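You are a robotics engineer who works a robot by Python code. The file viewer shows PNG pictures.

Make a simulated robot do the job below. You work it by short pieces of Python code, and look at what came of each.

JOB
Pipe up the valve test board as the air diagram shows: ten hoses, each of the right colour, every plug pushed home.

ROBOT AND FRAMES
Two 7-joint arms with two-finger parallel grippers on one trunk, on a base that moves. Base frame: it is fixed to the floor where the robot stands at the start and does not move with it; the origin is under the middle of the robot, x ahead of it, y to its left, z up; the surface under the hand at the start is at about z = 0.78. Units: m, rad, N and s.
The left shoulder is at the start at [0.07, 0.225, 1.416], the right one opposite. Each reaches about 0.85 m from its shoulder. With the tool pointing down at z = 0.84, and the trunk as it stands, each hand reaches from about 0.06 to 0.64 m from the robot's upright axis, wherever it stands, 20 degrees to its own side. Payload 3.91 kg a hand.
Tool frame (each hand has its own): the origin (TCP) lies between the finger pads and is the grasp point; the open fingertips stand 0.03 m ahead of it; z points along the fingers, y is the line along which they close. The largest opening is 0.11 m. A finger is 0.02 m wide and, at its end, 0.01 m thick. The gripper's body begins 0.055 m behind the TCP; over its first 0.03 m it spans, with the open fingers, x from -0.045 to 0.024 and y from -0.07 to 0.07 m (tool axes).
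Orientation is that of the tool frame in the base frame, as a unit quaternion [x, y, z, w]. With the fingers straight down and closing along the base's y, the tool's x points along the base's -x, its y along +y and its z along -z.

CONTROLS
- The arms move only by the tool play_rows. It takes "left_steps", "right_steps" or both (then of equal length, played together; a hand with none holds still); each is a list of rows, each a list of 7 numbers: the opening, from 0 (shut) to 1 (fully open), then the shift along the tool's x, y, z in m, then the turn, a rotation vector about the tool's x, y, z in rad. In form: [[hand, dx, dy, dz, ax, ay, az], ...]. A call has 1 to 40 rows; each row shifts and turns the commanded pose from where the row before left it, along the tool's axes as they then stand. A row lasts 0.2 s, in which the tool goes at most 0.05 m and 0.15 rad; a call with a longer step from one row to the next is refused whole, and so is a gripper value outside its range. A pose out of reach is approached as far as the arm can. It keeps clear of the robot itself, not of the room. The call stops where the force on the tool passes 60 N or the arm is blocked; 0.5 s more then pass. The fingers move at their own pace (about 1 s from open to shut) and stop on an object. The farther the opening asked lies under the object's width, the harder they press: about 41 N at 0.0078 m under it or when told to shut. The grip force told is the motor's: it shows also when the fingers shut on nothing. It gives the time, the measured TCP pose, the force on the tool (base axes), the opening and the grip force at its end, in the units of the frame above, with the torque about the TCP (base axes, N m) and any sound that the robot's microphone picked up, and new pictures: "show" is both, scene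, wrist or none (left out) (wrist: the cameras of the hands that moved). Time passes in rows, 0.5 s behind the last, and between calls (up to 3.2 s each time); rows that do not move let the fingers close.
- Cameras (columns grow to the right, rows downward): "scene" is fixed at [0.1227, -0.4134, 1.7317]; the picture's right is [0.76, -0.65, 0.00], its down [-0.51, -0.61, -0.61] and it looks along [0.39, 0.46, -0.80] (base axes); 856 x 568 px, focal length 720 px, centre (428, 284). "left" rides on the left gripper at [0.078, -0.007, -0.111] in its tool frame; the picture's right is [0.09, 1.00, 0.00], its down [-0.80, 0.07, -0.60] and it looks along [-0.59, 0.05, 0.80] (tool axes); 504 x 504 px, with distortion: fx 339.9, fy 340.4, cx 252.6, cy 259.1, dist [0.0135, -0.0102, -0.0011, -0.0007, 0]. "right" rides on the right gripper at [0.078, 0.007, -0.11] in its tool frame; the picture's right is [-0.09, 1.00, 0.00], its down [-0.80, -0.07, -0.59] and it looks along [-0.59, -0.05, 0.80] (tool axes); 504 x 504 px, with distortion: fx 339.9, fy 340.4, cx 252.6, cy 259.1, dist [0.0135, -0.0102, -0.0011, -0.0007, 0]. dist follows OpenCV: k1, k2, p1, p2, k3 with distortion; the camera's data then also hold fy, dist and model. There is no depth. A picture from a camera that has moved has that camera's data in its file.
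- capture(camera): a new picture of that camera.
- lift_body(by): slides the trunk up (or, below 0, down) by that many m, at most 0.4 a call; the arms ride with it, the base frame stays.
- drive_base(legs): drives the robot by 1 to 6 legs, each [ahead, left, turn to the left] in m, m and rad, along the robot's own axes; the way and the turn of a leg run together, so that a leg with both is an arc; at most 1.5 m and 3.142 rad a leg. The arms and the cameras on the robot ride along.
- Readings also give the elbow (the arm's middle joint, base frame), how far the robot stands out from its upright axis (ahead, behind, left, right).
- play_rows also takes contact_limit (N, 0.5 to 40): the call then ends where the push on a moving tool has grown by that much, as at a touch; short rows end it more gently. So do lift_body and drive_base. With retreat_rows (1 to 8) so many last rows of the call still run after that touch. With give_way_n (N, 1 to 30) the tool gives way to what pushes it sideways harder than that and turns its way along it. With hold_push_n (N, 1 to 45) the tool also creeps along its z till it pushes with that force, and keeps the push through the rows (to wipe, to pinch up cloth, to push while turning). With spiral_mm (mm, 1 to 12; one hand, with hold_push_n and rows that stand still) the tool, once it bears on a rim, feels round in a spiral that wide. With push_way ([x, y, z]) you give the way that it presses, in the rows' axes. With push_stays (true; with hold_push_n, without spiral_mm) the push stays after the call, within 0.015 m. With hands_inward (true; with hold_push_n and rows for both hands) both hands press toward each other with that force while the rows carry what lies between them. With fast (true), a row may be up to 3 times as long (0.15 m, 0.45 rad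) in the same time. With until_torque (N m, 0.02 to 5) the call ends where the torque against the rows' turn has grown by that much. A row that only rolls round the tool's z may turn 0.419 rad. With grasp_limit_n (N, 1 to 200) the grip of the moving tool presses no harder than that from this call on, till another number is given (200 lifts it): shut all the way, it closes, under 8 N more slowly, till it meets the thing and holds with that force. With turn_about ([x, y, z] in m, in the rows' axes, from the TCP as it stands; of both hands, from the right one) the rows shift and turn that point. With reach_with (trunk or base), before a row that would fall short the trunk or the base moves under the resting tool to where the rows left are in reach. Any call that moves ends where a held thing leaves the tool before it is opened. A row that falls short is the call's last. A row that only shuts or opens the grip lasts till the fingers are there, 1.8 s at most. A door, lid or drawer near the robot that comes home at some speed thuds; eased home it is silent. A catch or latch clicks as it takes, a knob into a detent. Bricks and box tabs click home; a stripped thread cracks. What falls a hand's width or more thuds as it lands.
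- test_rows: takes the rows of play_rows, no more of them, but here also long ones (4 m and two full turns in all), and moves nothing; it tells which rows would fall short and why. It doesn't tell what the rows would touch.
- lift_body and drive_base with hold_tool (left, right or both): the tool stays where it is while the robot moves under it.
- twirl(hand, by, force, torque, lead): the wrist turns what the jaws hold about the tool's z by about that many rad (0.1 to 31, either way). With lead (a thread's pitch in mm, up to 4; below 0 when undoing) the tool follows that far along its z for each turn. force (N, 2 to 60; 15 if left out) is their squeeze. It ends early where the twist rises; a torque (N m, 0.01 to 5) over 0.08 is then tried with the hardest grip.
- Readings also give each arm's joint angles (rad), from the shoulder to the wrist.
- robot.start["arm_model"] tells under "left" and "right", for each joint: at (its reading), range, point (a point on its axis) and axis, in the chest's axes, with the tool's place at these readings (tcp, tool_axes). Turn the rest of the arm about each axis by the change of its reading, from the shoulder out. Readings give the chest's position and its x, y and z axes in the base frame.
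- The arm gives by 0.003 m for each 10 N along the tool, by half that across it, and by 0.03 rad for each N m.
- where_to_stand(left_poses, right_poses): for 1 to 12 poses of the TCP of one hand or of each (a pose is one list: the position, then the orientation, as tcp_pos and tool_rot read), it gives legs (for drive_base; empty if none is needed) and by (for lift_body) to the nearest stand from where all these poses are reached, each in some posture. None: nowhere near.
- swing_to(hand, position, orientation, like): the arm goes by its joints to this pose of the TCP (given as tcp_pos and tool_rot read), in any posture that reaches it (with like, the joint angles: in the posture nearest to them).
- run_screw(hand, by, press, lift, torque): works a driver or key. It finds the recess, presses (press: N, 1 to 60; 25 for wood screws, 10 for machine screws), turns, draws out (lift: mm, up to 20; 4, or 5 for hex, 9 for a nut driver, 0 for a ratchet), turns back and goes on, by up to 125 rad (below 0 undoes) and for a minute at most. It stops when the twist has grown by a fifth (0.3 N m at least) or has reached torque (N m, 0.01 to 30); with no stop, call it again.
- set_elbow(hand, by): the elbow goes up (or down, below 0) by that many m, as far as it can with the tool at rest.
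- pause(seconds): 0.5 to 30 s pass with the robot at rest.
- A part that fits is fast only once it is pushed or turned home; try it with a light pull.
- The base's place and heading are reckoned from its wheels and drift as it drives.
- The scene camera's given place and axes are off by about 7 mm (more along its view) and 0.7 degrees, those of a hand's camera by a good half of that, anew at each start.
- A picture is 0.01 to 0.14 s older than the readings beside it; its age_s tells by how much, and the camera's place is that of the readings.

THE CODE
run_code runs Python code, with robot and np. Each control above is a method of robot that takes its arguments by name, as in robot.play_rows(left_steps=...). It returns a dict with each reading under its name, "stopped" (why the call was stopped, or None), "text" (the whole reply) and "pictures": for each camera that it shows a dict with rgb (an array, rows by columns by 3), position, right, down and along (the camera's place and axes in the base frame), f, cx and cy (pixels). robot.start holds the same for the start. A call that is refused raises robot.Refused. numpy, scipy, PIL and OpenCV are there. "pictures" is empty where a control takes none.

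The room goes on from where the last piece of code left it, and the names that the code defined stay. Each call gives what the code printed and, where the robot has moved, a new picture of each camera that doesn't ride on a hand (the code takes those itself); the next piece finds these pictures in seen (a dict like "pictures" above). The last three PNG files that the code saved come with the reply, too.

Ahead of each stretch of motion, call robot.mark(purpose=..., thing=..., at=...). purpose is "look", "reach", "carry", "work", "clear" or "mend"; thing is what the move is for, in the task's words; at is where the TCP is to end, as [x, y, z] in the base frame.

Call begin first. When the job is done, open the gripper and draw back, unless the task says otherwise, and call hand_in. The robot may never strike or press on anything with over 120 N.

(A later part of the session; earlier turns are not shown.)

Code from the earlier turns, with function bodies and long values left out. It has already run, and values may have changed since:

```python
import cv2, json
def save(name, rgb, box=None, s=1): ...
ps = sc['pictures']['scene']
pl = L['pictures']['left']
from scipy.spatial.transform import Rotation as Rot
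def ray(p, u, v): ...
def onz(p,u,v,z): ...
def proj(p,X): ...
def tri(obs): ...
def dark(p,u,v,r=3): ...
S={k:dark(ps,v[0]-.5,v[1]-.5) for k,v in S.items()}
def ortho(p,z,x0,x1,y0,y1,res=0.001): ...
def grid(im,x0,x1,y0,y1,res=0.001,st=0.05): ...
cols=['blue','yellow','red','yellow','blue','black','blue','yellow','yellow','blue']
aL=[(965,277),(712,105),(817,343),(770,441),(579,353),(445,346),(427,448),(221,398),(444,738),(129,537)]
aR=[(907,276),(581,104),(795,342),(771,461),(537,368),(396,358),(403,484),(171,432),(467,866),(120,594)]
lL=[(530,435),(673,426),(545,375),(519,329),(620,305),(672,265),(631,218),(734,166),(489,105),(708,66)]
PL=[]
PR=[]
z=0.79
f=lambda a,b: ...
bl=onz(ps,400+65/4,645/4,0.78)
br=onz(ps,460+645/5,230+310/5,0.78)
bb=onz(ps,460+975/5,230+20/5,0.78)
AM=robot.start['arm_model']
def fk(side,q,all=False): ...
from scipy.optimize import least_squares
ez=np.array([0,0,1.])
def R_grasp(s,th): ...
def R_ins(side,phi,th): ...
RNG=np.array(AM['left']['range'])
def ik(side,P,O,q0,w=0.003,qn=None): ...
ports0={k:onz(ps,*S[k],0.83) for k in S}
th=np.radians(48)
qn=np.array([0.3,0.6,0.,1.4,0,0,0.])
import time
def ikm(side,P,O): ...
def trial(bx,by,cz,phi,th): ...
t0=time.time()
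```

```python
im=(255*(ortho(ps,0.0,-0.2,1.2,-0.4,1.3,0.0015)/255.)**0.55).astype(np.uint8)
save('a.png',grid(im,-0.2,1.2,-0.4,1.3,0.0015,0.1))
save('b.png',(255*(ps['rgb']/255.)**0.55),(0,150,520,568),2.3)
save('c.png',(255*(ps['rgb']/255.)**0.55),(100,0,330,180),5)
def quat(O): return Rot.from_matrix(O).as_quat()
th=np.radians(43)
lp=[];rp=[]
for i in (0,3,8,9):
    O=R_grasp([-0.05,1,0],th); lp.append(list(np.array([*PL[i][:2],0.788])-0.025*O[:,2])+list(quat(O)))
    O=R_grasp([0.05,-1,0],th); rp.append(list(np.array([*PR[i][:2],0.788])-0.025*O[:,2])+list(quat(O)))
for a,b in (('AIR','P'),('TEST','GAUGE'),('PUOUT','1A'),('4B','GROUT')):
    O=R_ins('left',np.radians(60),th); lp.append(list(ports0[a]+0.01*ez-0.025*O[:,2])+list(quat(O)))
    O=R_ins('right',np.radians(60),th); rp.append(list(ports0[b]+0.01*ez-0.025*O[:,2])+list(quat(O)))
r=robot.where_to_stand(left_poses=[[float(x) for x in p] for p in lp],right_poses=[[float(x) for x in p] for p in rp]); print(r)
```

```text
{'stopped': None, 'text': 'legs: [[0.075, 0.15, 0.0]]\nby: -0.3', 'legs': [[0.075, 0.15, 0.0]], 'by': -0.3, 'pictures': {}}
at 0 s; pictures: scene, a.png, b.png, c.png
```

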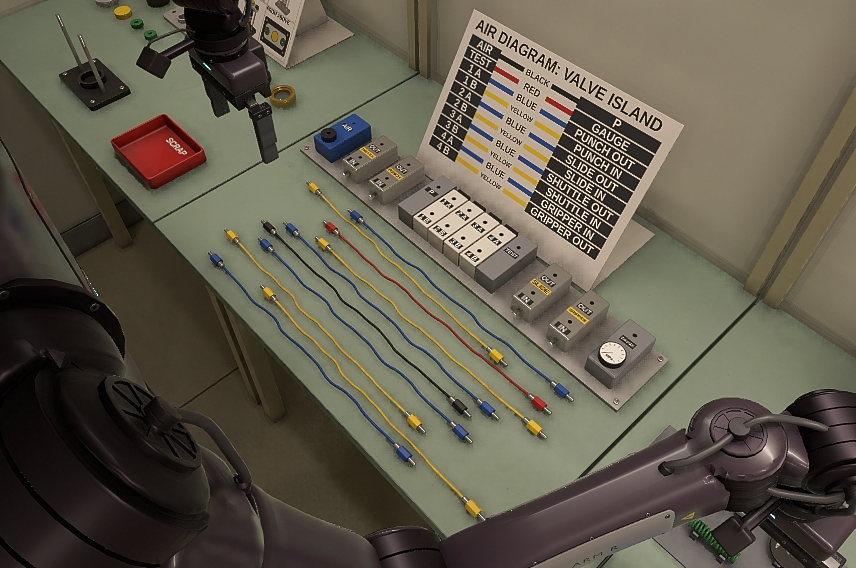

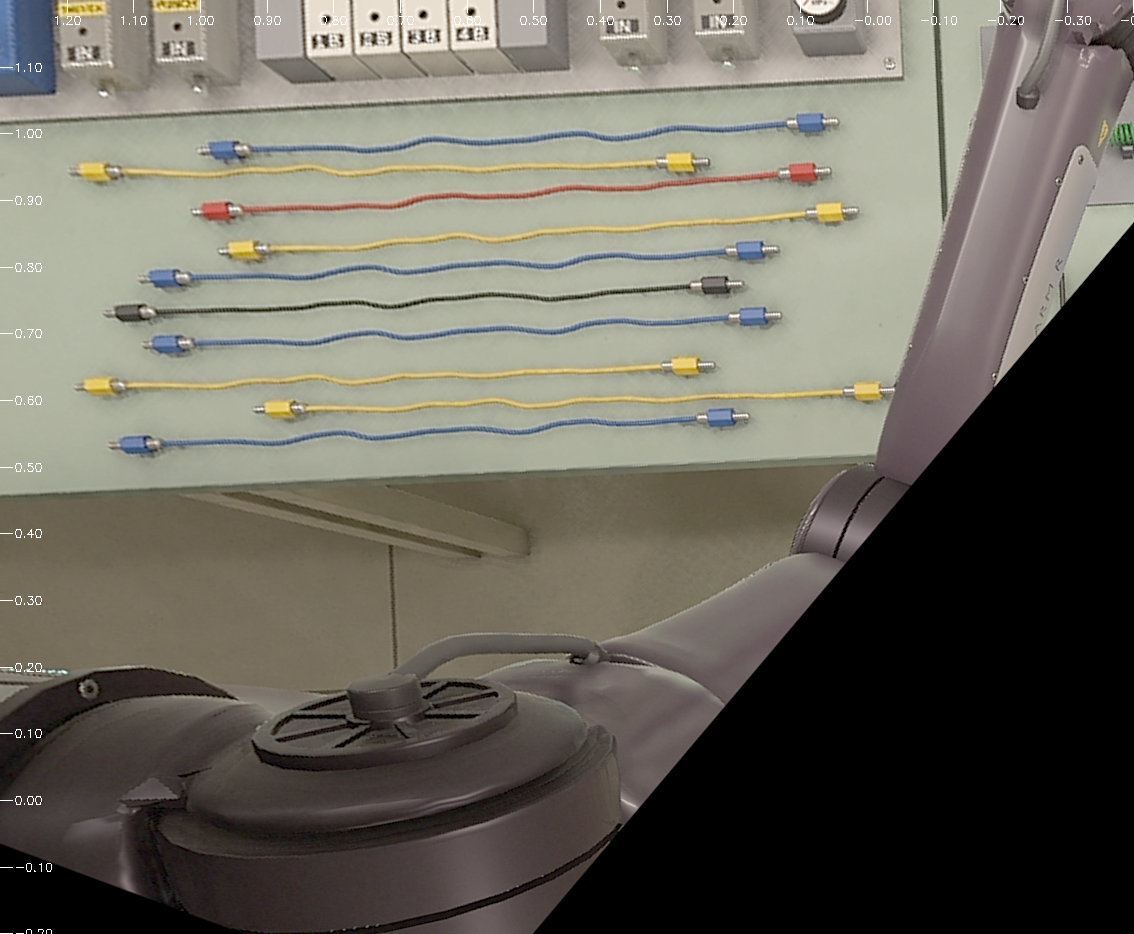

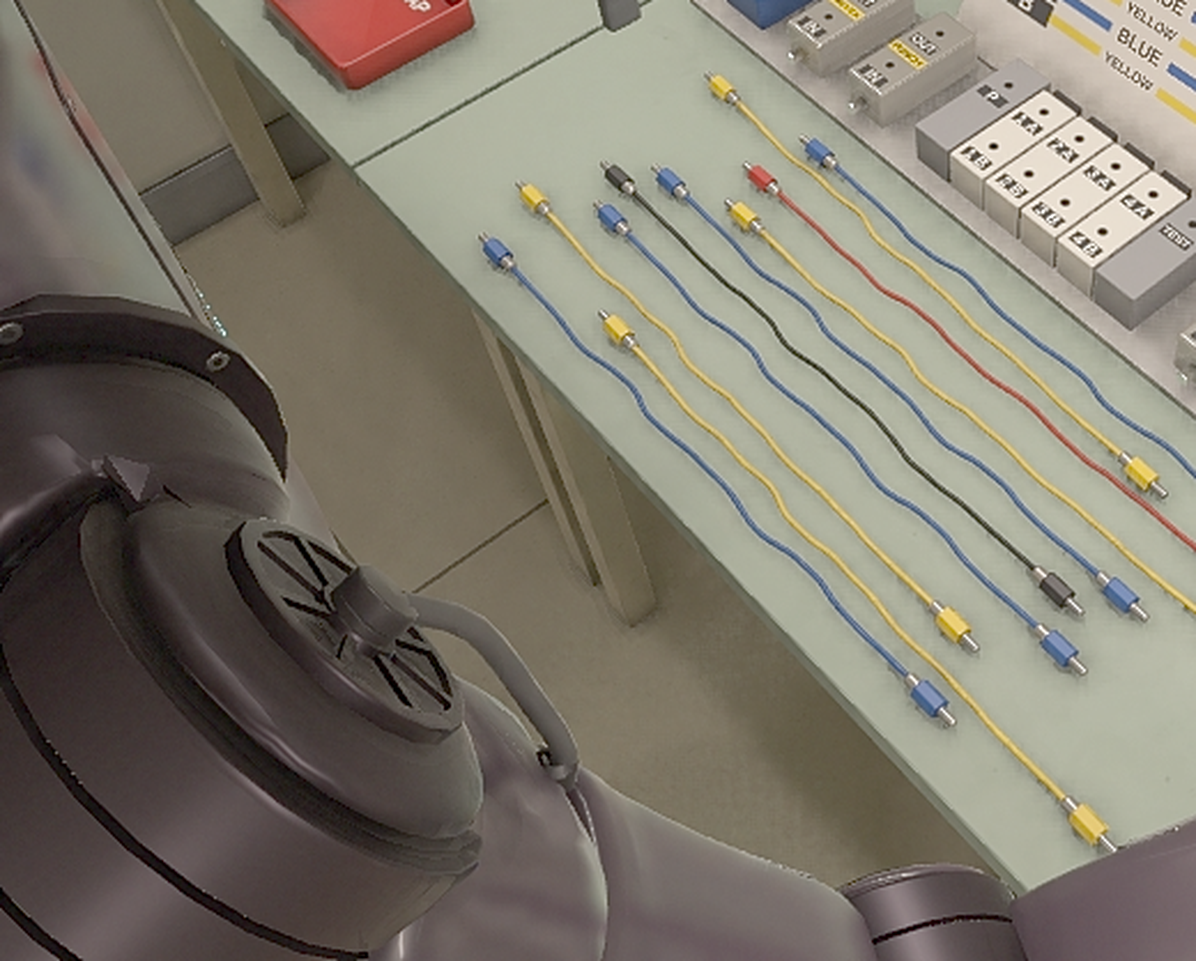

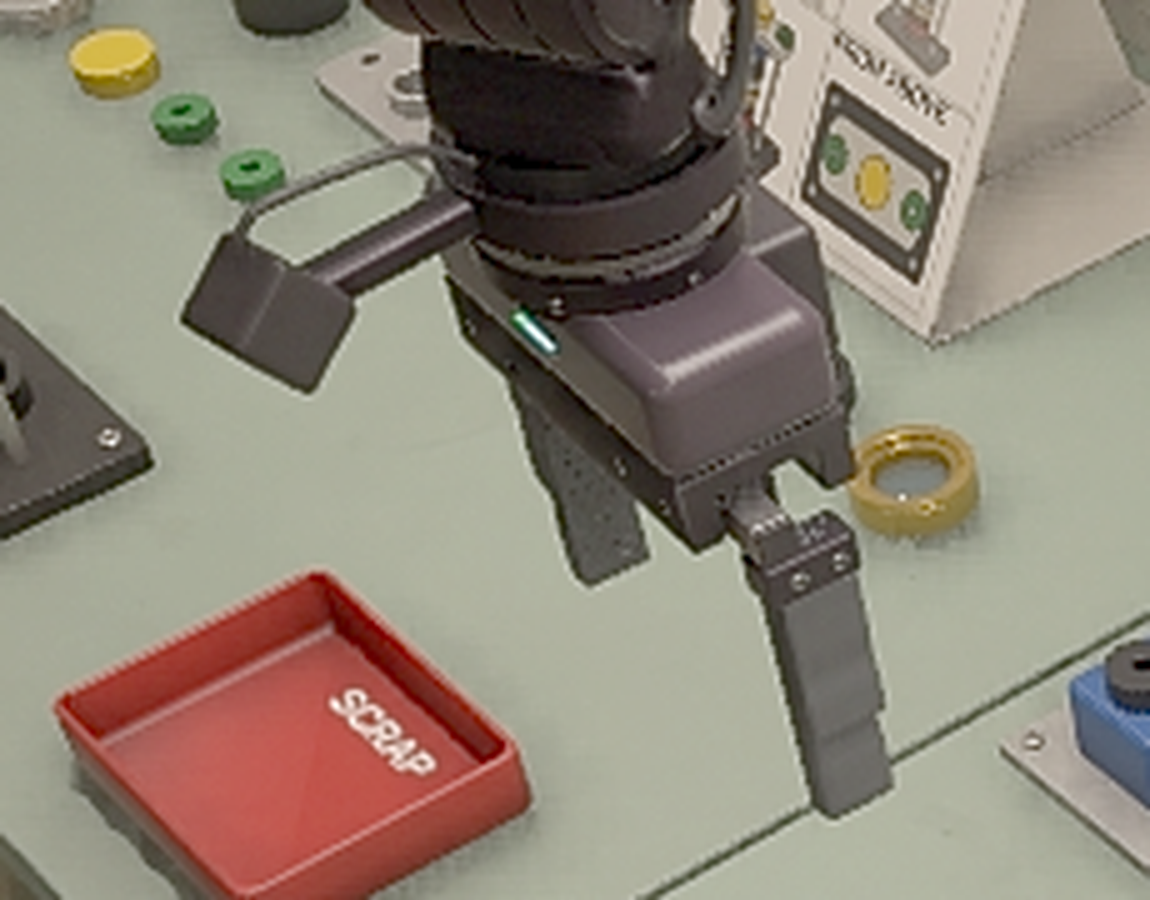

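```python
ST=robot.start
def pose(st,side): return np.array(st[side+'_tcp_pos'],float), Rot.from_quat(st[side+'_tool_rot']).as_matrix()
def to_rows(P0,O0,seq,op):
    rows=[]
    for k,(P,O) in enumerate(seq):
        o=op[k] if hasattr(op,'__len__') else op
        rows.append([float(o)]+[float(x) for x in O0.T@(P-P0)]+[float(x) for x in Rot.from_matrix(O0.T@O).as_rotvec()])
        P0,O0=P,O
    return rows
def seq_for(side,i,port,th,phi,off):
    PP=PL if side=='left' else PR; sv=[-0.05,1,0] if side=='left' else [0.05,-1,0]
    Og=R_grasp(sv,th); Pg=np.array([*PP[i][:2],0.788])-0.025*Og[:,2]+off
    Oi=R_ins(side,phi,th); Pi=ports0[port]+0.01*ez-0.025*Oi[:,2]+off
    return [(Pg+0.05*ez,Og),(Pg,Og),(Pg+0.05*ez,Og),(Pi+0.04*ez,Oi),(Pi,Oi),(Pi+0.04*ez,Oi)]
t0=time.time()
for dz in (0.05,0.3):
    off=np.array([-0.075,-0.15,dz])
    sl=seq_for('left',5,'AIR',th,np.radians(60),off)+seq_for('left',2,'TEST',th,np.radians(60),off)
    sr=seq_for('right',5,'P',th,np.radians(60),off)+seq_for('right',2,'GAUGE',th,np.radians(60),off)
    r=robot.test_rows(left_steps=to_rows(*pose(ST,'left'),sl,0.25),right_steps=to_rows(*pose(ST,'right'),sr,0.25))
    print(dz,r,time.time()-t0)
```

```text
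0.05 {'stopped': None, 'text': "left hand would fall short: row 1, 2, 3, 4, 5, 6, 7, 8, 9, 10, 11, 12 (row 1: joint 1, 2 at its end (1 is at the shoulder); short by 0.149 m and 1.082 rad; another posture of the arm reaches the last pose; with reach_with the robot looks for a place from which the rows are in reach)\nright hand would fall short: row 4 (row 4: the arm would meet the robot's body; short by 0.096 m and 0.454 rad; another posture of the arm reaches the last pose; with reach_with the robot looks for a place from which the rows are in reach)", 'left hand would fall short': 'row 1, 2, 3, 4, 5, 6, 7, 8, 9, 10, 11, 12 (row 1: joint 1, 2 at its end (1 is at the shoulder); short by 0.149 m and 1.082 rad; another posture of the arm reaches the last pose; with reach_with the robot looks for a place from which the rows are in reach)', 'right hand would fall short': "row 4 (row 4: the arm would meet the robot's body; short by 0.096 m and 0.454 rad; another posture of the arm reaches the last pose; with reach_with the robot looks for a place from which the rows are in reach)", 'pictures': {}} 2.990407943725586
0.3 {'stopped': None, 'text': "left hand would fall short: row 1, 2, 3, 4, 7, 8, 9, 10, 11, 12 (row 1: joint 2, 5 at its end (1 is at the shoulder); short by 0.033 m and 0.733 rad; another posture of the arm reaches the last pose; with reach_with the robot looks for a place from which the rows are in reach)\nright hand would fall short: row 1, 2, 3, 4, 5, 6, 7, 8, 9, 10 (row 1: the arm would meet the robot's body; short by 0.22 m and 1.292 rad; another posture of the arm reaches the last pose; with reach_with the robot looks for a place from which the rows are in reach)", 'left hand would fall short': 'row 1, 2, 3, 4, 7, 8, 9, 10, 11, 12 (row 1: joint 2, 5 at its end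 (1 is at the shoulder); short by 0.033 m and 0.733 rad; another posture of the arm reaches the last pose; with reach_with the robot looks for a place from which the rows are in reach)', 'right hand would fall short': "row 1, 2, 3, 4, 5, 6, 7, 8, 9, 10 (row 1: the arm would meet the robot's body; short by 0.22 m and 1.292 rad; another posture of the arm reaches the last pose; with reach_with the robot looks for a place from which the rows are in reach)", 'pictures': {}} 5.880300998687744
at 0 s; pictures: scene
```

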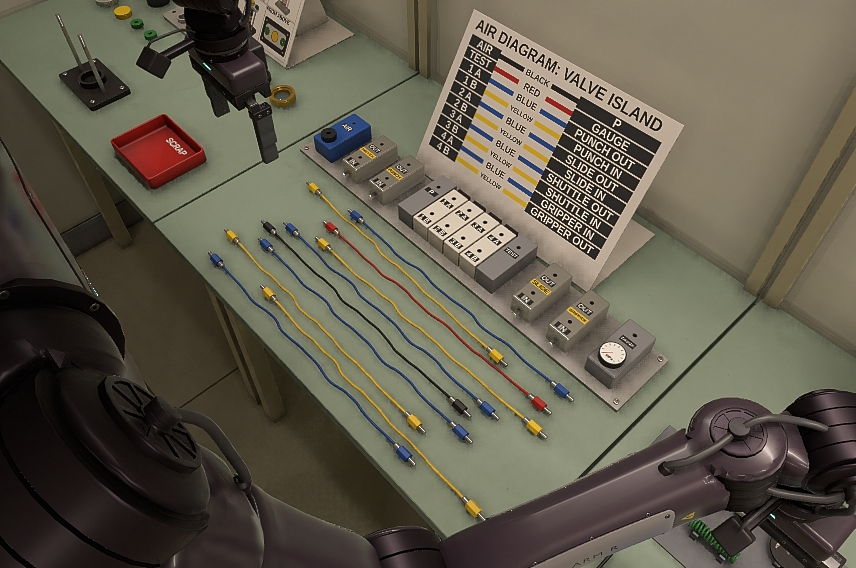

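```python
def skew(a): return np.array([[0,-a[2],a[1]],[a[2],0,-a[0]],[-a[1],a[0],0]])
_M={s:dict(ax=[np.array(a)/np.linalg.norm(a) for a in AM[s]['axis']],pt=np.array(AM[s]['point']),at=np.array(AM[s]['at']),tcp=np.array(AM[s]['tcp']),O=np.array(AM[s]['tool_axes']).T) for s in AM}
for s in _M: _M[s]['K']=[skew(a) for a in _M[s]['ax']]; _M[s]['K2']=[K@K for K in _M[s]['K']]
I3=np.eye(3)
def fkf(side,q):
    m=_M[side]; Rm=I3; t=np.zeros(3); pts=np.zeros((7,3)); axs=np.zeros((7,3))
    for i in range(7):
        p=m['pt'][i]; pts[i]=Rm@p+t; axs[i]=Rm@m['ax'][i]; d=q[i]-m['at'][i]
        Ri=I3+np.sin(d)*m['K'][i]+(1-np.cos(d))*m['K2'][i]
        t=Rm@(p-Ri@p)+t; Rm=Rm@Ri
    return Rm@m['tcp']+t,Rm@m['O'],pts,axs
def ikf(side,P,O,q,it=40,center=0.0):
    q=np.array(q,float)
    for k in range(it):
        p,o,pts,axs=fkf(side,q)
        e=np.r_[P-p,0.3*cv2.Rodrigues(O@o.T)[0].ravel()]
        J=np.vstack([np.cross(axs,p-pts).T,0.3*axs.T])
        Ji=J.T@np.linalg.inv(J@J.T+1e-4*np.eye(6))
        dq=Ji@e
        if center and k<it-6:
            g=1/np.clip(q-RNG[:,0],.03,9)**2-1/np.clip(RNG[:,1]-q,.03,9)**2
            n=(np.eye(7)-Ji@J)@g; dq+=center*n/max(1,np.linalg.norm(n))
        dq*=min(1,0.4/max(1e-9,np.abs(dq).max()))
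        q=np.clip(q+dq,RNG[:,0]+.01,RNG[:,1]-.01)
    return q,np.linalg.norm(e),np.minimum(q-RNG[:,0],RNG[:,1]-q).min(),pts
def study(bx,by,cz,phi,th,verbose=False):
    C=np.array([bx+0.003,by,cz]); out=[]
    for side,PP,sv in (('left',PL,np.array([-0.05,1,0])),('right',PR,np.array([0.05,-1,0]))):
        O=R_grasp(sv,th); T=[]
        for i in (0,2,3,5,7,8,9): T.append(('%s%d'%(side[0],i),np.array([PP[i][0],PP[i][1],0.788])-0.027*O[:,2],O,[0.3,0.4,-0.6,1.0,-0.8,-1.2,-0.8]))
        O=R_ins(side,phi,th)
        for k in (('AIR','SHIN','TEST','4B') if side=='left' else ('P','1B','GAUGE')): T.append((k,ports0[k]+0.01*ez-0.027*O[:,2],O,[0.5,0.3,-0.2,1.0,-0.4,-0.6,0]))
        for n,P,O,q0 in T:
            q,e,mg,pts=ikf(side,P-C,O,q0,50,0.05)
            out.append('%s:%s'%(n,'X%d'%(e*1000) if e>0.002 else '%.2f'%mg))
            if verbose: print(n,q.round(2),(pts[3]+C).round(2),(pts[4]+C).round(2),(pts[5]+C).round(2))
    print(bx,cz,' '.join(out))
for cz in (1.12,1.2,1.28,1.32,1.35,1.38): study(0.075,0.15,cz,np.radians(60),np.radians(43))
study(0.075,0.15,1.35,np.radians(60),np.radians(43),True)
```

```text
0.075 1.12 l0:X99 l2:X133 l3:X160 l5:X143 l7:X142 l8:X251 l9:X179 AIR:0.65 SHIN:0.66 TEST:0.63 4B:0.62 r0:X34 r2:X58 r3:X61 r5:X142 r7:X190 r8:X65 r9:X189 P:0.54 1B:0.64 GAUGE:0.64
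0.075 1.2 l0:X30 l2:X58 l3:X80 l5:X62 l7:X57 l8:X143 l9:X81 AIR:0.78 SHIN:0.77 TEST:0.63 4B:0.78 r0:0.09 r2:0.02 r3:0.02 r5:X62 r7:X96 r8:0.02 r9:X90 P:0.55 1B:0.70 GAUGE:0.76
0.075 1.28 l0:0.13 l2:0.05 l3:X5 l5:0.03 l7:0.04 l8:X57 l9:X9 AIR:0.87 SHIN:0.95 TEST:0.58 4B:0.75 r0:0.28 r2:0.21 r3:0.20 r5:0.03 r7:X20 r8:0.18 r9:X15 P:0.49 1B:0.67 GAUGE:0.85
0.075 1.32 l0:0.25 l2:0.16 l3:0.10 l5:0.13 l7:0.13 l8:X18 l9:0.08 AIR:0.91 SHIN:1.01 TEST:0.53 4B:0.71 r0:0.39 r2:0.31 r3:0.29 r5:0.13 r7:0.05 r8:0.26 r9:0.06 P:0.44 1B:0.64 GAUGE:0.88
0.075 1.35 l0:0.36 l2:0.24 l3:0.19 l5:0.20 l7:0.20 l8:0.04 l9:0.15 AIR:0.93 SHIN:1.05 TEST:0.47 4B:0.67 r0:0.48 r2:0.39 r3:0.37 r5:0.21 r7:0.13 r8:0.33 r9:0.13 P:0.38 1B:0.60 GAUGE:0.82
0.075 1.38 l0:0.31 l2:0.35 l3:0.28 l5:0.28 l7:0.27 l8:0.12 l9:0.22 AIR:0.79 SHIN:1.08 TEST:0.40 4B:0.63 r0:0.58 r2:0.49 r3:0.46 r5:0.29 r7:0.21 r8:0.39 r9:0.21 P:0.30 1B:0.55 GAUGE:0.66
l0 [ 0.62  0.01 -0.96  0.7  -0.14 -1.65 -0.67] [0.33 0.36 1.11] [0.54 0.23 0.98] [0.59 0.18 0.95]
l2 [ 0.48  0.15 -0.98  1.01 -0.09 -1.76 -0.67] [0.29 0.4  1.09] [0.49 0.24 0.98] [0.54 0.19 0.95]
l3 [ 0.42  0.16 -1.03  1.1  -0.03 -1.82 -0.66] [0.28 0.4  1.08] [0.46 0.22 0.97] [0.51 0.17 0.95]
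l5 [ 0.24  0.45 -0.96  1.42 -0.02 -1.8  -0.69] [0.22 0.49 1.08] [0.41 0.31 0.97] [0.46 0.26 0.95]
l7 [ 0.1   0.59 -0.96  1.61 -0.01 -1.81 -0.62] [0.18 0.53 1.09] [0.36 0.34 0.97] [0.4  0.29 0.95]
l8 [ 0.22  0.27 -1.17  1.43 -0.   -1.97 -0.47] [0.22 0.44 1.07] [0.35 0.2  0.97] [0.38 0.14 0.95]
l9 [ 0.06  0.6  -1.06  1.69 -0.   -1.86 -0.51] [0.17 0.53 1.09] [0.32 0.32 0.97] [0.36 0.26 0.95]
AIR [ 0.52  0.79 -0.77  0.97 -0.54  0.13  0.71] [0.27 0.58 1.17] [0.52 0.6  1.04] [0.57 0.58 0.99]
SHIN [ 0.29  0.82 -0.69  1.35 -0.42 -0.1   0.78] [0.22 0.59 1.15] [0.47 0.53 1.03] [0.52 0.49 0.99]
TEST [ 0.73  0.07 -1.19  0.85 -0.16 -0.42  0.91] [0.35 0.38 1.13] [0.55 0.21 1.02] [0.59 0.15 0.99]
4B [ 0.54  0.27 -1.11  1.21 -0.12 -0.54  0.82] [0.3  0.44 1.1 ] [0.49 0.25 1.01] [0.54 0.19 0.99]
r0 [ 0.6   0.26 -0.93  0.84 -0.22 -1.53 -0.78] [ 0.32 -0.14  1.11] [ 0.55 -0.03  0.99] [0.6  0.01 0.95]
r2 [ 0.48  0.34 -0.92  1.06 -0.22 -1.61 -0.73] [ 0.29 -0.16  1.1 ] [ 0.51 -0.03  0.98] [0.56 0.01 0.95]
r3 [ 0.38  0.44 -0.89  1.23 -0.19 -1.64 -0.74] [ 0.26 -0.19  1.1 ] [ 0.48 -0.06  0.98] [ 0.53 -0.01  0.95]
r5 [ 0.33  0.36 -1.06  1.34 -0.04 -1.8  -0.7 ] [ 0.25 -0.16  1.08] [0.43 0.03 0.97] [0.47 0.08 0.95]
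r7 [ 0.25  0.4  -1.16  1.49 -0.01 -1.88 -0.59] [ 0.22 -0.17  1.08] [0.37 0.05 0.97] [0.4  0.11 0.95]
r8 [ 0.03  0.75 -0.91  1.68 -0.08 -1.68 -0.63] [ 0.16 -0.27  1.12] [ 0.34 -0.09  0.98] [ 0.38 -0.04  0.95]
r9 [ 0.17  0.52 -1.17  1.63 -0.01 -1.87 -0.53] [ 0.2  -0.21  1.09] [0.33 0.02 0.97] [0.36 0.08 0.95]
P [ 0.76 -0.02 -1.27  0.78 -0.13 -0.44  0.98] [ 0.35 -0.05  1.14] [0.54 0.13 1.02] [0.58 0.19 0.99]
1B [ 0.58  0.2  -1.17  1.16 -0.08 -0.56  0.84] [ 0.31 -0.12  1.11] [0.49 0.09 1.01] [0.53 0.14 0.99]
GAUGE [ 0.62  0.67 -0.78  0.86 -0.55  0.08  0.67] [ 0.3  -0.25  1.16] [ 0.56 -0.26  1.04] [ 0.6  -0.24  0.99]
0.075 1.35 l0:0.36 l2:0.24 l3:0.19 l5:0.20 l7:0.20 l8:0.04 l9:0.15 AIR:0.93 SHIN:1.05 TEST:0.47 4B:0.67 r0:0.48 r2:0.39 r3:0.37 r5:0.21 r7:0.13 r8:0.33 r9:0.13 P:0.38 1B:0.60 GAUGE:0.82
at 0 s; pictures: none, as the robot has not moved
```

```python
LOG=[]   # (tag, side, picture, tcp position, tool axes, opening)
def upd(r):
    global ST
    if 'left_tcp_pos' in r: ST=r
    return r
def snap(tag,sides=('left','right')):
    out={}
    for s in sides:
        p=robot.capture(camera=s)['pictures'][s]
        P,O=pose(ST,s); e=dict(tag=tag,side=s,p=p,P=P,O=O,open=ST[s+'_opening']); LOG.append(e); out[s]=e
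    return out
robot.mark(purpose='reach',thing='black hose',at=[0.489,0.445,1.09])
r=upd(robot.drive_base(legs=[[0.075,0.145,0.0]])); print(r['text'])
a=snap('drive')
r=upd(robot.lift_body(by=-0.035)); print(r['text'])
b=snap('lift')
save('l.png',b['left']['p']['rgb'],None,2); save('r.png',b['right']['p']['rgb'],None,2)
```

```text
t: 2.0
left_tcp_pos: [0.4935, 0.4471, 1.1265]
left_tool_rot: [0.0, 1.0, -0.001, -0.001]
left_wrist_force: [1.0, 0.4, -0.2]
left_ft_torque: [0.01, -0.04, 0.0]
left_opening: 0.11
left_grip_force: 0.0
left_joint angles: [-0.749, 2.26, 0.424, 2.072, -0.953, 0.223, 2.541]
left_elbow: [0.2957, 0.5978, 1.5482]
right_tcp_pos: [0.5972, -0.2864, 1.0175]
right_tool_rot: [0.001, 1.0, -0.001, -0.002]
right_wrist_force: [-0.7, 0.3, 0.3]
right_ft_torque: [-0.04, 0.01, -0.01]
right_opening: 0.1097
right_grip_force: 0.0
right_joint angles: [0.365, 0.206, 0.3, 1.384, 0.34, -1.805, -0.684]
right_elbow: [0.2692, -0.1451, 1.1461]
trunk travel left (down, up): [-0.911, 0.029]
robot x, y, heading: [0.0751, 0.1453, -0.001]
stands out: [0.572, 0.265, 0.534, 0.502]
chest position: [0.085, 0.1475, 1.4149]
chest axes: [[1.0, -0.0013, -0.0045], [0.0013, 1.0, -0.0011], [0.0045, 0.0011, 1.0]]
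t: 3.1
left_tcp_pos: [0.4928, 0.4461, 1.0923]
left_tool_rot: [0.0, 1.0, 0.0, -0.001]
left_wrist_force: [0.6, -1.3, 1.0]
left_ft_torque: [-0.02, 0.0, 0.02]
left_opening: 0.11
left_grip_force: 0.0
left_joint angles: [-0.759, 2.262, 0.428, 2.066, -0.949, 0.218, 2.539]
left_elbow: [0.2962, 0.5954, 1.5155]
right_tcp_pos: [0.5953, -0.2882, 0.9821]
right_tool_rot: [0.001, 1.0, 0.0, -0.001]
right_wrist_force: [0.3, 0.1, 0.2]
right_ft_torque: [0.01, 0.0, 0.0]
right_opening: 0.1097
right_grip_force: 0.1
right_joint angles: [0.365, 0.202, 0.302, 1.377, 0.339, -1.796, -0.684]
right_elbow: [0.2695, -0.1431, 1.1186]
trunk travel left (down, up): [-0.876, 0.064]
robot x, y, heading: [0.075, 0.1452, -0.001]
stands out: [0.571, 0.265, 0.533, 0.503]
chest position: [0.0837, 0.1467, 1.383]
chest axes: [[1.0, -0.0015, -0.0035], [0.0015, 1.0, -0.0002], [0.0035, 0.0001, 1.0]]
at 3 s; pictures: scene, l.png, r.png
```

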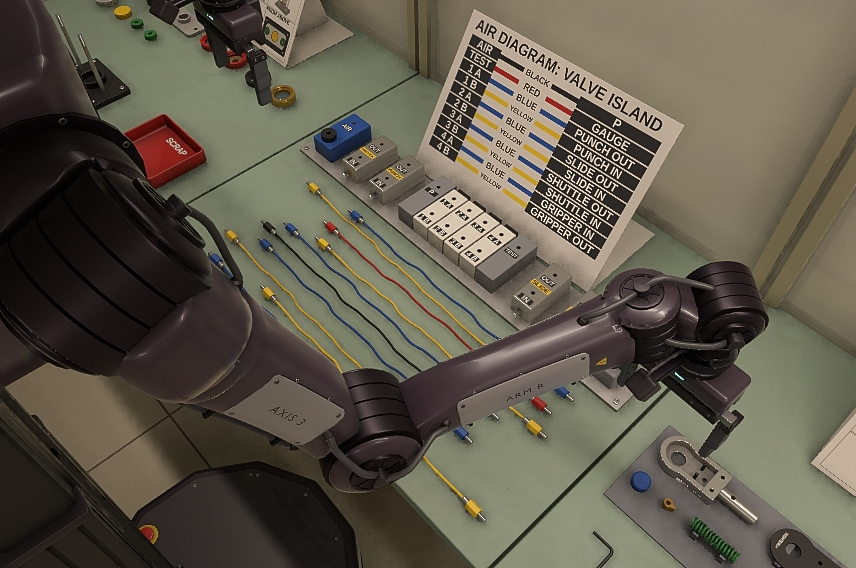

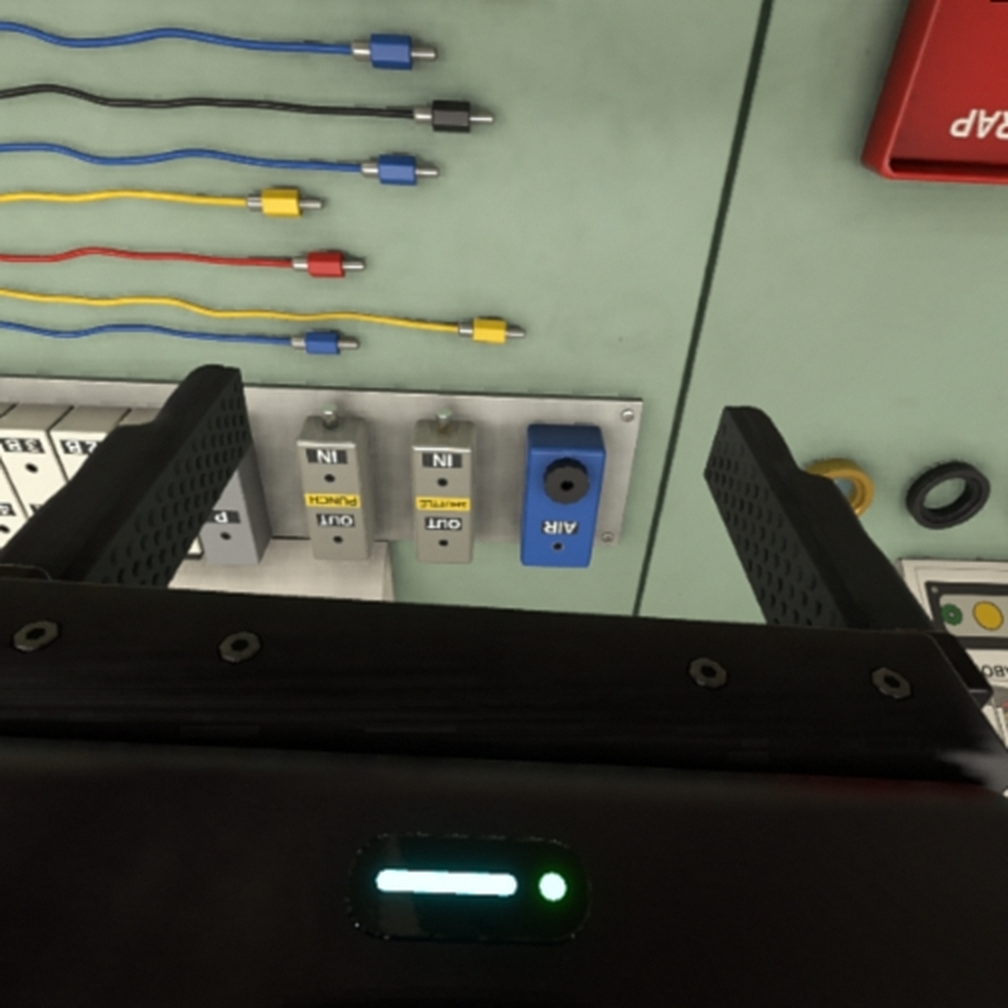

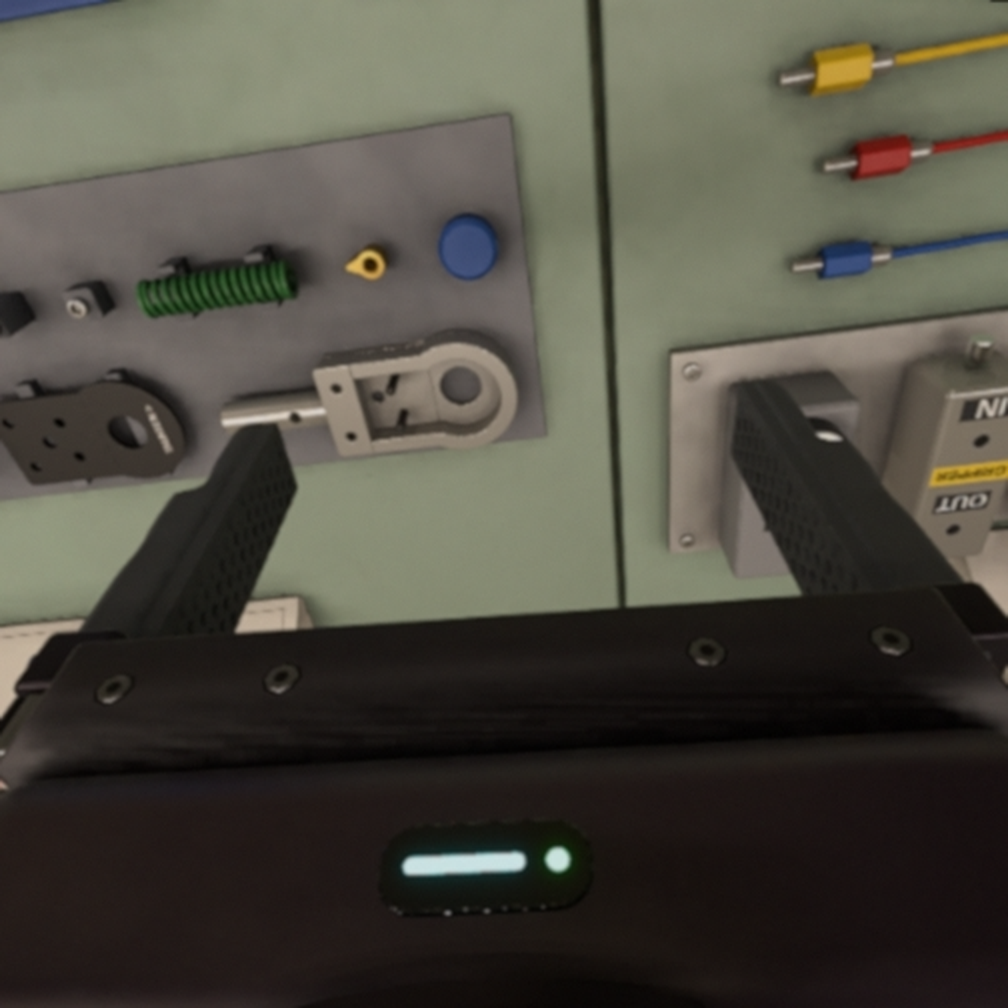

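```python
def chest(): return np.array(ST['chest position']), np.array(ST['chest axes']).T
def ik_world(side,P,O,q0,center=0.05,it=50):
    C,Rc=chest(); q,e,mg,pts=ikf(side,Rc.T@(P-C),Rc.T@O,q0,it,center); return q,e,mg,pts@Rc.T+C
TH=np.radians(43)
Og=R_grasp([-0.04,1,0],TH); Pg=np.array([*PL[5][:2],0.788])-0.027*Og[:,2]
Ppre=Pg+0.10*ez
q1,e,mg,pts=ik_world('left',Ppre,Og,[0.3,0.4,-0.6,1.0,-0.8,-1.2,-0.8]); print(Ppre,q1,e,mg)
q0=np.array(ST['left_joint angles']); C,Rc=chest()
for t in np.linspace(0,1,11):
    p,o,pts,_=fkf('left',q0+(q1-q0)*t); print(round(t,1),(Rc@p+C).round(3),o[:,2].round(2),(Rc@pts[3]+C).round(2))
Ogr=R_grasp([0.04,-1,0],TH); Pgr=np.array([*PR[5][:2],0.788])-0.027*Ogr[:,2]
print(ik_world('right',Pgr+0.1*ez,Ogr,[0.3,0.4,-0.6,1.0,-0.8,-1.2,-0.8]))
r=robot.test_rows(right_steps=to_rows(*pose(ST,'right'),[(Pgr+0.1*ez,Ogr),(Pgr,Ogr)],0.25)); print(r['text'])
```

```text
[0.4557 0.3917 0.9077] [ 0.2013  0.5432 -0.8916  1.6829 -0.0002 -1.9639 -0.7682] 1.8826793326666837e-15 0.043213677241505044
0.0 [0.49  0.446 1.094] [ 0.01  0.   -1.  ] [0.3  0.6  1.51]
0.1 [0.529 0.502 1.09 ] [ 0.24  0.02 -0.97] [0.26 0.63 1.49]
0.2 [0.551 0.558 1.083] [ 0.42  0.1  -0.9 ] [0.22 0.65 1.46]
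0.3 [0.557 0.607 1.067] [ 0.52  0.22 -0.82] [0.19 0.67 1.42]
0.4 [0.55  0.64  1.041] [ 0.55  0.35 -0.76] [0.17 0.67 1.38]
0.5 [0.535 0.653 1.007] [ 0.51  0.47 -0.72] [0.15 0.67 1.33]
0.6 [0.517 0.64  0.969] [ 0.42  0.57 -0.7 ] [0.15 0.65 1.27]
0.7 [0.499 0.604 0.934] [ 0.31  0.63 -0.71] [0.15 0.63 1.23]
0.8 [0.484 0.546 0.909] [ 0.19  0.67 -0.72] [0.17 0.6  1.18]
0.9 [0.47  0.473 0.899] [ 0.07  0.68 -0.73] [0.19 0.56 1.15]
1.0 [0.456 0.392 0.908] [-0.03  0.68 -0.73] [0.21 0.51 1.13]
(array([ 0.3186,  0.4277, -1.0136,  1.5844, -0.0045, -1.9802, -0.7678]), np.float64(2.1911088894366938e-15), np.float64(0.026945780090791294), array([[ 0.1481, -0.0086,  1.3832],
       [ 0.148 , -0.0786,  1.3832],
       [ 0.1736, -0.1159,  1.3055],
       [ 0.2457, -0.1877,  1.1207],
       [ 0.4253,  0.0256,  1.0586],
       [ 0.4707,  0.0841,  1.0467],
       [ 0.4722,  0.0466,  1.0065]]))
every row is in reach
at 3 s; pictures: scene
```

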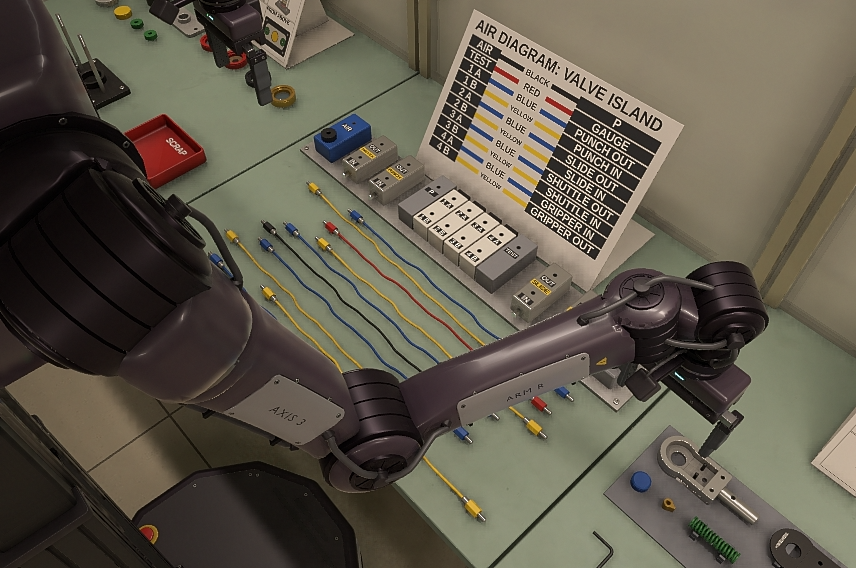

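```python
O1=R_grasp([-0.04,1,0],np.radians(28)); P1=np.array([0.457,0.425,0.925])
q1,e,mg,pts=ik_world('left',P1,O1,[0.3,0.4,-0.6,1.0,-0.8,-1.2,-0.8]); print(q1,e,mg)
mx=0
for t in np.linspace(0,1,11):
    p,o,pts,_=fkf('left',q0+(q1-q0)*t); print((Rc@p+C).round(3),end=' ')
robot.mark(purpose='reach',thing='black hose, left plug',at=[float(x) for x in P1])
r=upd(robot.swing_to(hand='left',position=[float(x) for x in P1],orientation=[float(x) for x in quat(O1)],like=[float(x) for x in q1])); print(r['text'])
a=snap('swing',('left',))
save('l.png',a['left']['p']['rgb'],None,2)
```

```text
[-0.0749  0.5179 -0.4584  1.8669  0.023  -1.8124 -1.0623] 3.284083995358298e-16 0.19472862280314018
[0.49  0.446 1.094] [0.527 0.483 1.09 ] [0.553 0.522 1.086] [0.567 0.56  1.078] [0.568 0.591 1.064] [0.559 0.611 1.042] [0.543 0.614 1.013] [0.522 0.596 0.982] [0.5   0.558 0.952] [0.478 0.499 0.932] [0.457 0.425 0.925] t: 8.4
left_tcp_pos: [0.4575, 0.4245, 0.9247]
left_tool_rot: [0.672, 0.7, 0.169, -0.173]
left_wrist_force: [0.5, 0.0, -0.2]
left_ft_torque: [0.02, -0.02, 0.03]
left_opening: 0.11
left_grip_force: 0.0
left_joint angles: [-0.091, 0.518, -0.438, 1.888, -0.009, -1.815, -1.04]
left_elbow: [0.1426, 0.5121, 1.1148]
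right_tcp_pos: [0.5958, -0.2883, 0.9818]
right_tool_rot: [0.001, 1.0, 0.0, -0.001]
right_wrist_force: [0.4, -0.4, 0.4]
right_ft_torque: [0.02, 0.01, -0.01]
right_opening: 0.1097
right_grip_force: 0.0
right_joint angles: [0.368, 0.206, 0.3, 1.379, 0.339, -1.803, -0.684]
right_elbow: [0.2696, -0.146, 1.116]
trunk travel left (down, up): [-0.876, 0.064]
robot x, y, heading: [0.075, 0.1452, -0.001]
stands out: [0.571, 0.265, 0.443, 0.503]
chest position: [0.0825, 0.1449, 1.3804]
chest axes: [[1.0, -0.0015, -0.0031], [0.0015, 1.0, 0.0003], [0.0031, -0.0003, 1.0]]
at 8 s; pictures: scene, l.png
```

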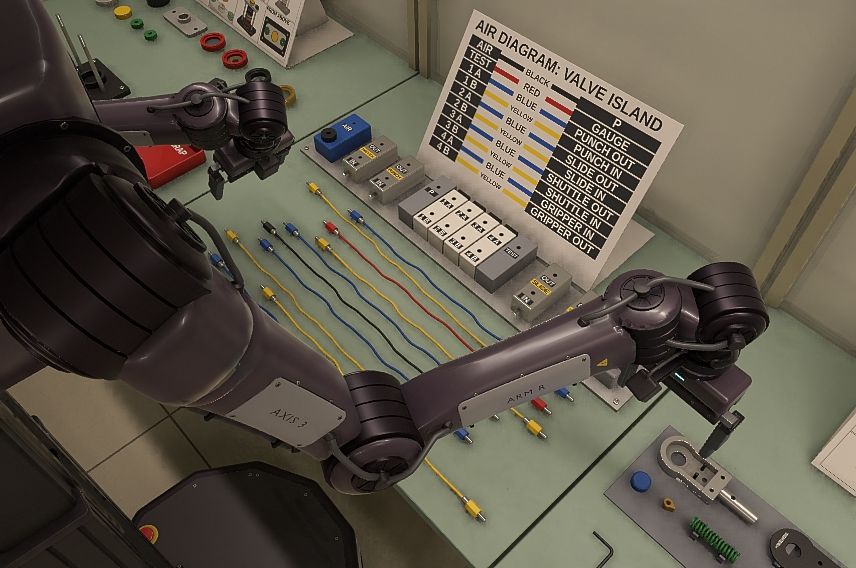

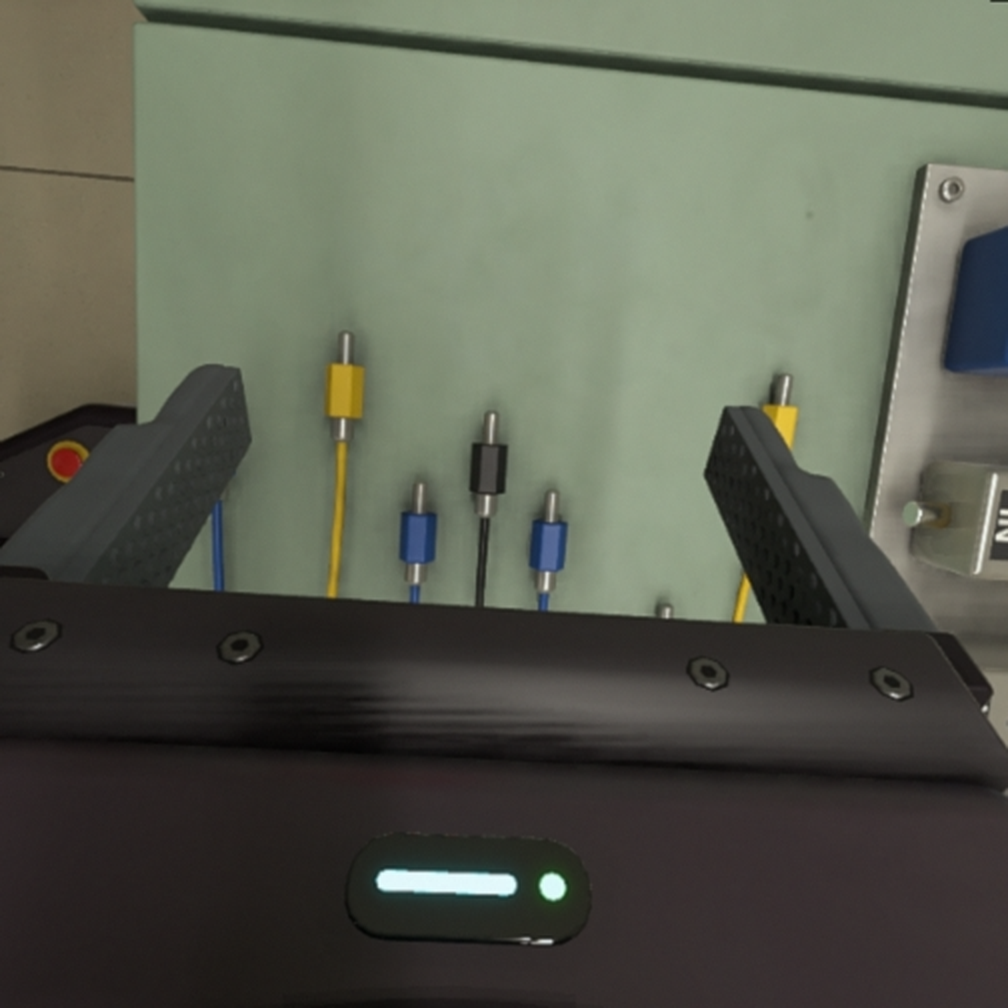

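```python
def seq_for(side,i,port,th,phi):
    PP=PL if side=='left' else PR; sv=[-0.04,1,0] if side=='left' else [0.04,-1,0]
    Og=R_grasp(sv,th); Pg=np.array([*PP[i][:2],0.788])-0.027*Og[:,2]
    Oi=R_ins(side,phi,th); Pi=ports0[port]+0.01*ez-0.027*Oi[:,2]
    return [(Pg+0.03*ez,Og),(Pg,Og),(Pg+0.02*ez,Og),(Pi+0.04*ez,Oi),(Pi,Oi),(Pi+0.04*ez,Oi)]
def tst(jobs,th,phi):
    sl=[];sr=[]
    for i,a,b in jobs:
        sl+=seq_for('left',i,a,th,phi); sr+=seq_for('right',i,b,th,phi)
    try:
        r=robot.test_rows(left_steps=to_rows(*pose(ST,'left'),sl,0.25),right_steps=to_rows(*pose(ST,'right'),sr,0.25)); print(jobs,r['text'])
    except robot.Refused as e: print(jobs,'refused',e)
tst([(5,'AIR','P'),(2,'TEST','GAUGE')],TH,np.radians(60))
tst([(0,'PUOUT','1A'),(4,'SHOUT','3A')],TH,np.radians(60))
tst([(5,'PUIN','1B'),(9,'4A','GRIN')],TH,np.radians(60))
tst([(3,'2B','SLIN'),(8,'SHIN','3B')],TH,np.radians(60))
```

```text
[(5, 'AIR', 'P'), (2, 'TEST', 'GAUGE')] left hand would fall short: row 10 (row 10: the arm would meet the robot's body; short by 0.116 m and 0.698 rad; another posture of the arm reaches the last pose; with reach_with the robot looks for a place from which the rows are in reach)
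right hand would fall short: row 4 (row 4: the arm would meet the robot's body; short by 0.105 m and 0.506 rad; another posture of the arm reaches the last pose; with reach_with the robot looks for a place from which the rows are in reach)
[(0, 'PUOUT', '1A'), (4, 'SHOUT', '3A')] left hand would fall short: row 7 (row 7: the arm would meet the robot's body; short by 0.009 m and 0.07 rad; another posture of the arm reaches the last pose; with reach_with the robot looks for a place from which the rows are in reach)
right hand would fall short: row 4 (row 4: the arm would meet the robot's body; short by 0.101 m and 0.506 rad; another posture of the arm reaches the last pose; with reach_with the robot looks for a place from which the rows are in reach)
[(5, 'PUIN', '1B'), (9, '4A', 'GRIN')] left hand would fall short: row 4 (row 4: the arm would meet the robot's body; short by 0.062 m and 0.541 rad; another posture of the arm reaches the last pose; with reach_with the robot looks for a place from which the rows are in reach)
right hand would fall short: row 7, 10 (row 7: the arm would meet the robot's body; short by 0.11 m and 0.506 rad; another posture of the arm reaches the last pose; with reach_with the robot looks for a place from which the rows are in reach)
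[(3, '2B', 'SLIN'), (8, 'SHIN', '3B')] left hand would fall short: row 4 (row 4: the arm would meet the robot's body; short by 0.023 m and 0.209 rad; another posture of the arm reaches the last pose; with reach_with the robot looks for a place from which the rows are in reach)
right hand would fall short: row 4 (row 4: the arm would meet the robot's body; short by 0.043 m and 0.401 rad; another posture of the arm reaches the last pose; with reach_with the robot looks for a place from which the rows are in reach)
at 8 s; pictures: scene
```

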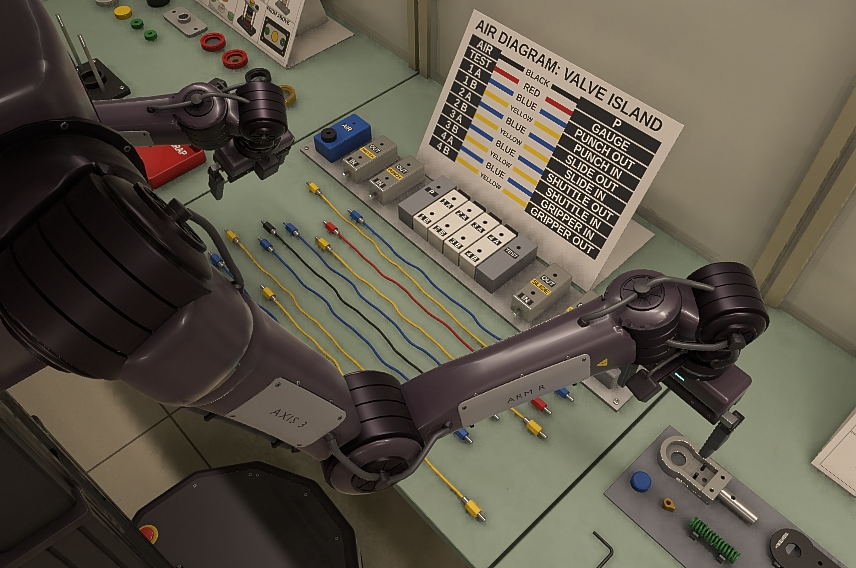

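```python
from scipy.spatial.transform import Slerp
from scipy.interpolate import CubicSpline, PchipInterpolator
G0=np.array([-0.001,0,0.030])      # plug body centre in the tool frame
def bez(pts,t):
    pts=[np.array(p,float) for p in pts]
    while len(pts)>1: pts=[a*(1-t)+b*t for a,b in zip(pts[:-1],pts[1:])]
    return pts[0]
def sstep(t,a=0,b=1):
    t=np.clip((t-a)/(b-a),0,1); return t*t*(3-2*t)
def slerp(O0,O1,t): return O0@Rot.from_rotvec(t*Rot.from_matrix(O0.T@O1).as_rotvec()).as_matrix()
def curve(P0,O0,P1,O1,via=(),ra=0,rb=1,g=G0,lin=True):
    pts=[P0+O0@g]+list(via)+[P1+O1@g]
    def f(t):
        u=np.clip((t-ra)/(rb-ra),0,1)
        if not lin: u=sstep(u)
        O=slerp(O0,O1,u); return bez(pts,t)-O@g,O
    return f
def sample(fs,vmax=0.042,wmax=0.13,acc=0.3,nmin=2):
    ts=np.linspace(0,1,201); c=np.zeros(200)
    for f in fs:
        ps_=[f(t) for t in ts]
        d=np.array([max(np.linalg.norm(b[0]-a[0])/vmax,np.linalg.norm(cv2.Rodrigues(a[1].T@b[1])[0])/wmax) for a,b in zip(ps_[:-1],ps_[1:])])
        c=np.maximum(c,d)
    s=np.r_[0,np.cumsum(c+1e-9)]; Lh=s[-1]
    n=nmin
    while True:
        v=np.minimum(1,np.minimum(np.arange(1,n+1),np.arange(n,0,-1))*acc)
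        if v.sum()>=Lh: break
        n+=1
    return np.interp(np.cumsum(v)/v.sum()*Lh,s,ts)
CMD={s:pose(ST,s) for s in ('left','right')}; CMD['left']=(P1,O1)
OPEN={'left':1.0,'right':1.0}
def plan(fs,op=None,start=None,**kw):
    tt=sample(list(fs.values()),**kw); out={}
    for s,f in fs.items():
        o=OPEN[s] if op is None else op[s]
        oo=[o(t) for t in tt] if callable(o) else [o]*len(tt)
        out[s+'_steps']=to_rows(*(start or CMD)[s],[f(t) for t in tt],oo)
    return out
def brief(r,sides=('left','right')):
    print('t',r['t'],'stopped',r['stopped'])
    for s in sides:
        P,O=pose(r,s); print(' ',s,P,'err mm',((P-CMD[s][0])*1e3).round(1),'mrad',(Rot.from_matrix(O@CMD[s][1].T).as_rotvec()*1e3).round(0),'F',r[s+'_wrist_force'],'open',r[s+'_opening'],'grip',r[s+'_grip_force'],'q',np.round(r[s+'_joint angles'],2))
    known=('t:','left_','right_','trunk','robot x','stands','chest')
    for l in r['text'].split('\n'):
        if not l.startswith(known) or 'mean' in l: print('  >>',l)
def play(st,**kw):
    r=upd(robot.play_rows(**st,**kw))
    for s in ('left','right'):
        if s+'_steps' in st:
            P,O=CMD[s]
            for row in st[s+'_steps']:
                P=P+O@np.array(row[1:4]); O=O@Rot.from_rotvec(row[4:7]).as_matrix()
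            CMD[s]=(P,O); OPEN[s]=st[s+'_steps'][-1][0]
    brief(r); return r
O2=R_grasp([0.04,-1,0],np.radians(28)); P2=np.array([0.478,-0.078,0.925])
st=plan({'right':curve(*CMD['right'],P2,O2)},{'right':0.6})
print(len(st['right_steps']),robot.test_rows(**st)['text'])
robot.mark(purpose='reach',thing='black hose, right plug',at=[float(x) for x in P2])
r=play(st)
a=snap('pre0',('right',))
save('r.png',a['right']['p']['rgb'],None,2)
```

```text
16 every row is in reach
t 12.5 stopped None
  left [0.4577 0.4249 0.9246] err mm [ 0.7 -0.1 -0.4] mrad [-0. -4. -0.] F [-0.2, 0.2, 0.3] open 0.11 grip 0.1 q [-0.09  0.52 -0.44  1.88 -0.01 -1.82 -1.04]
  right [ 0.4779 -0.0769  0.9264] err mm [-0.1  1.1  1.4] mrad [-1. -0.  1.] F [0.0, 0.1, 0.0] open 0.066 grip 0.0 q [ 0.04  0.42 -0.54  1.81 -0.19 -1.86 -0.9 ]
  >> right joints allow a turn about the tool's z of: [0.349, -2.618]
at 13 s; pictures: scene, r.png
```

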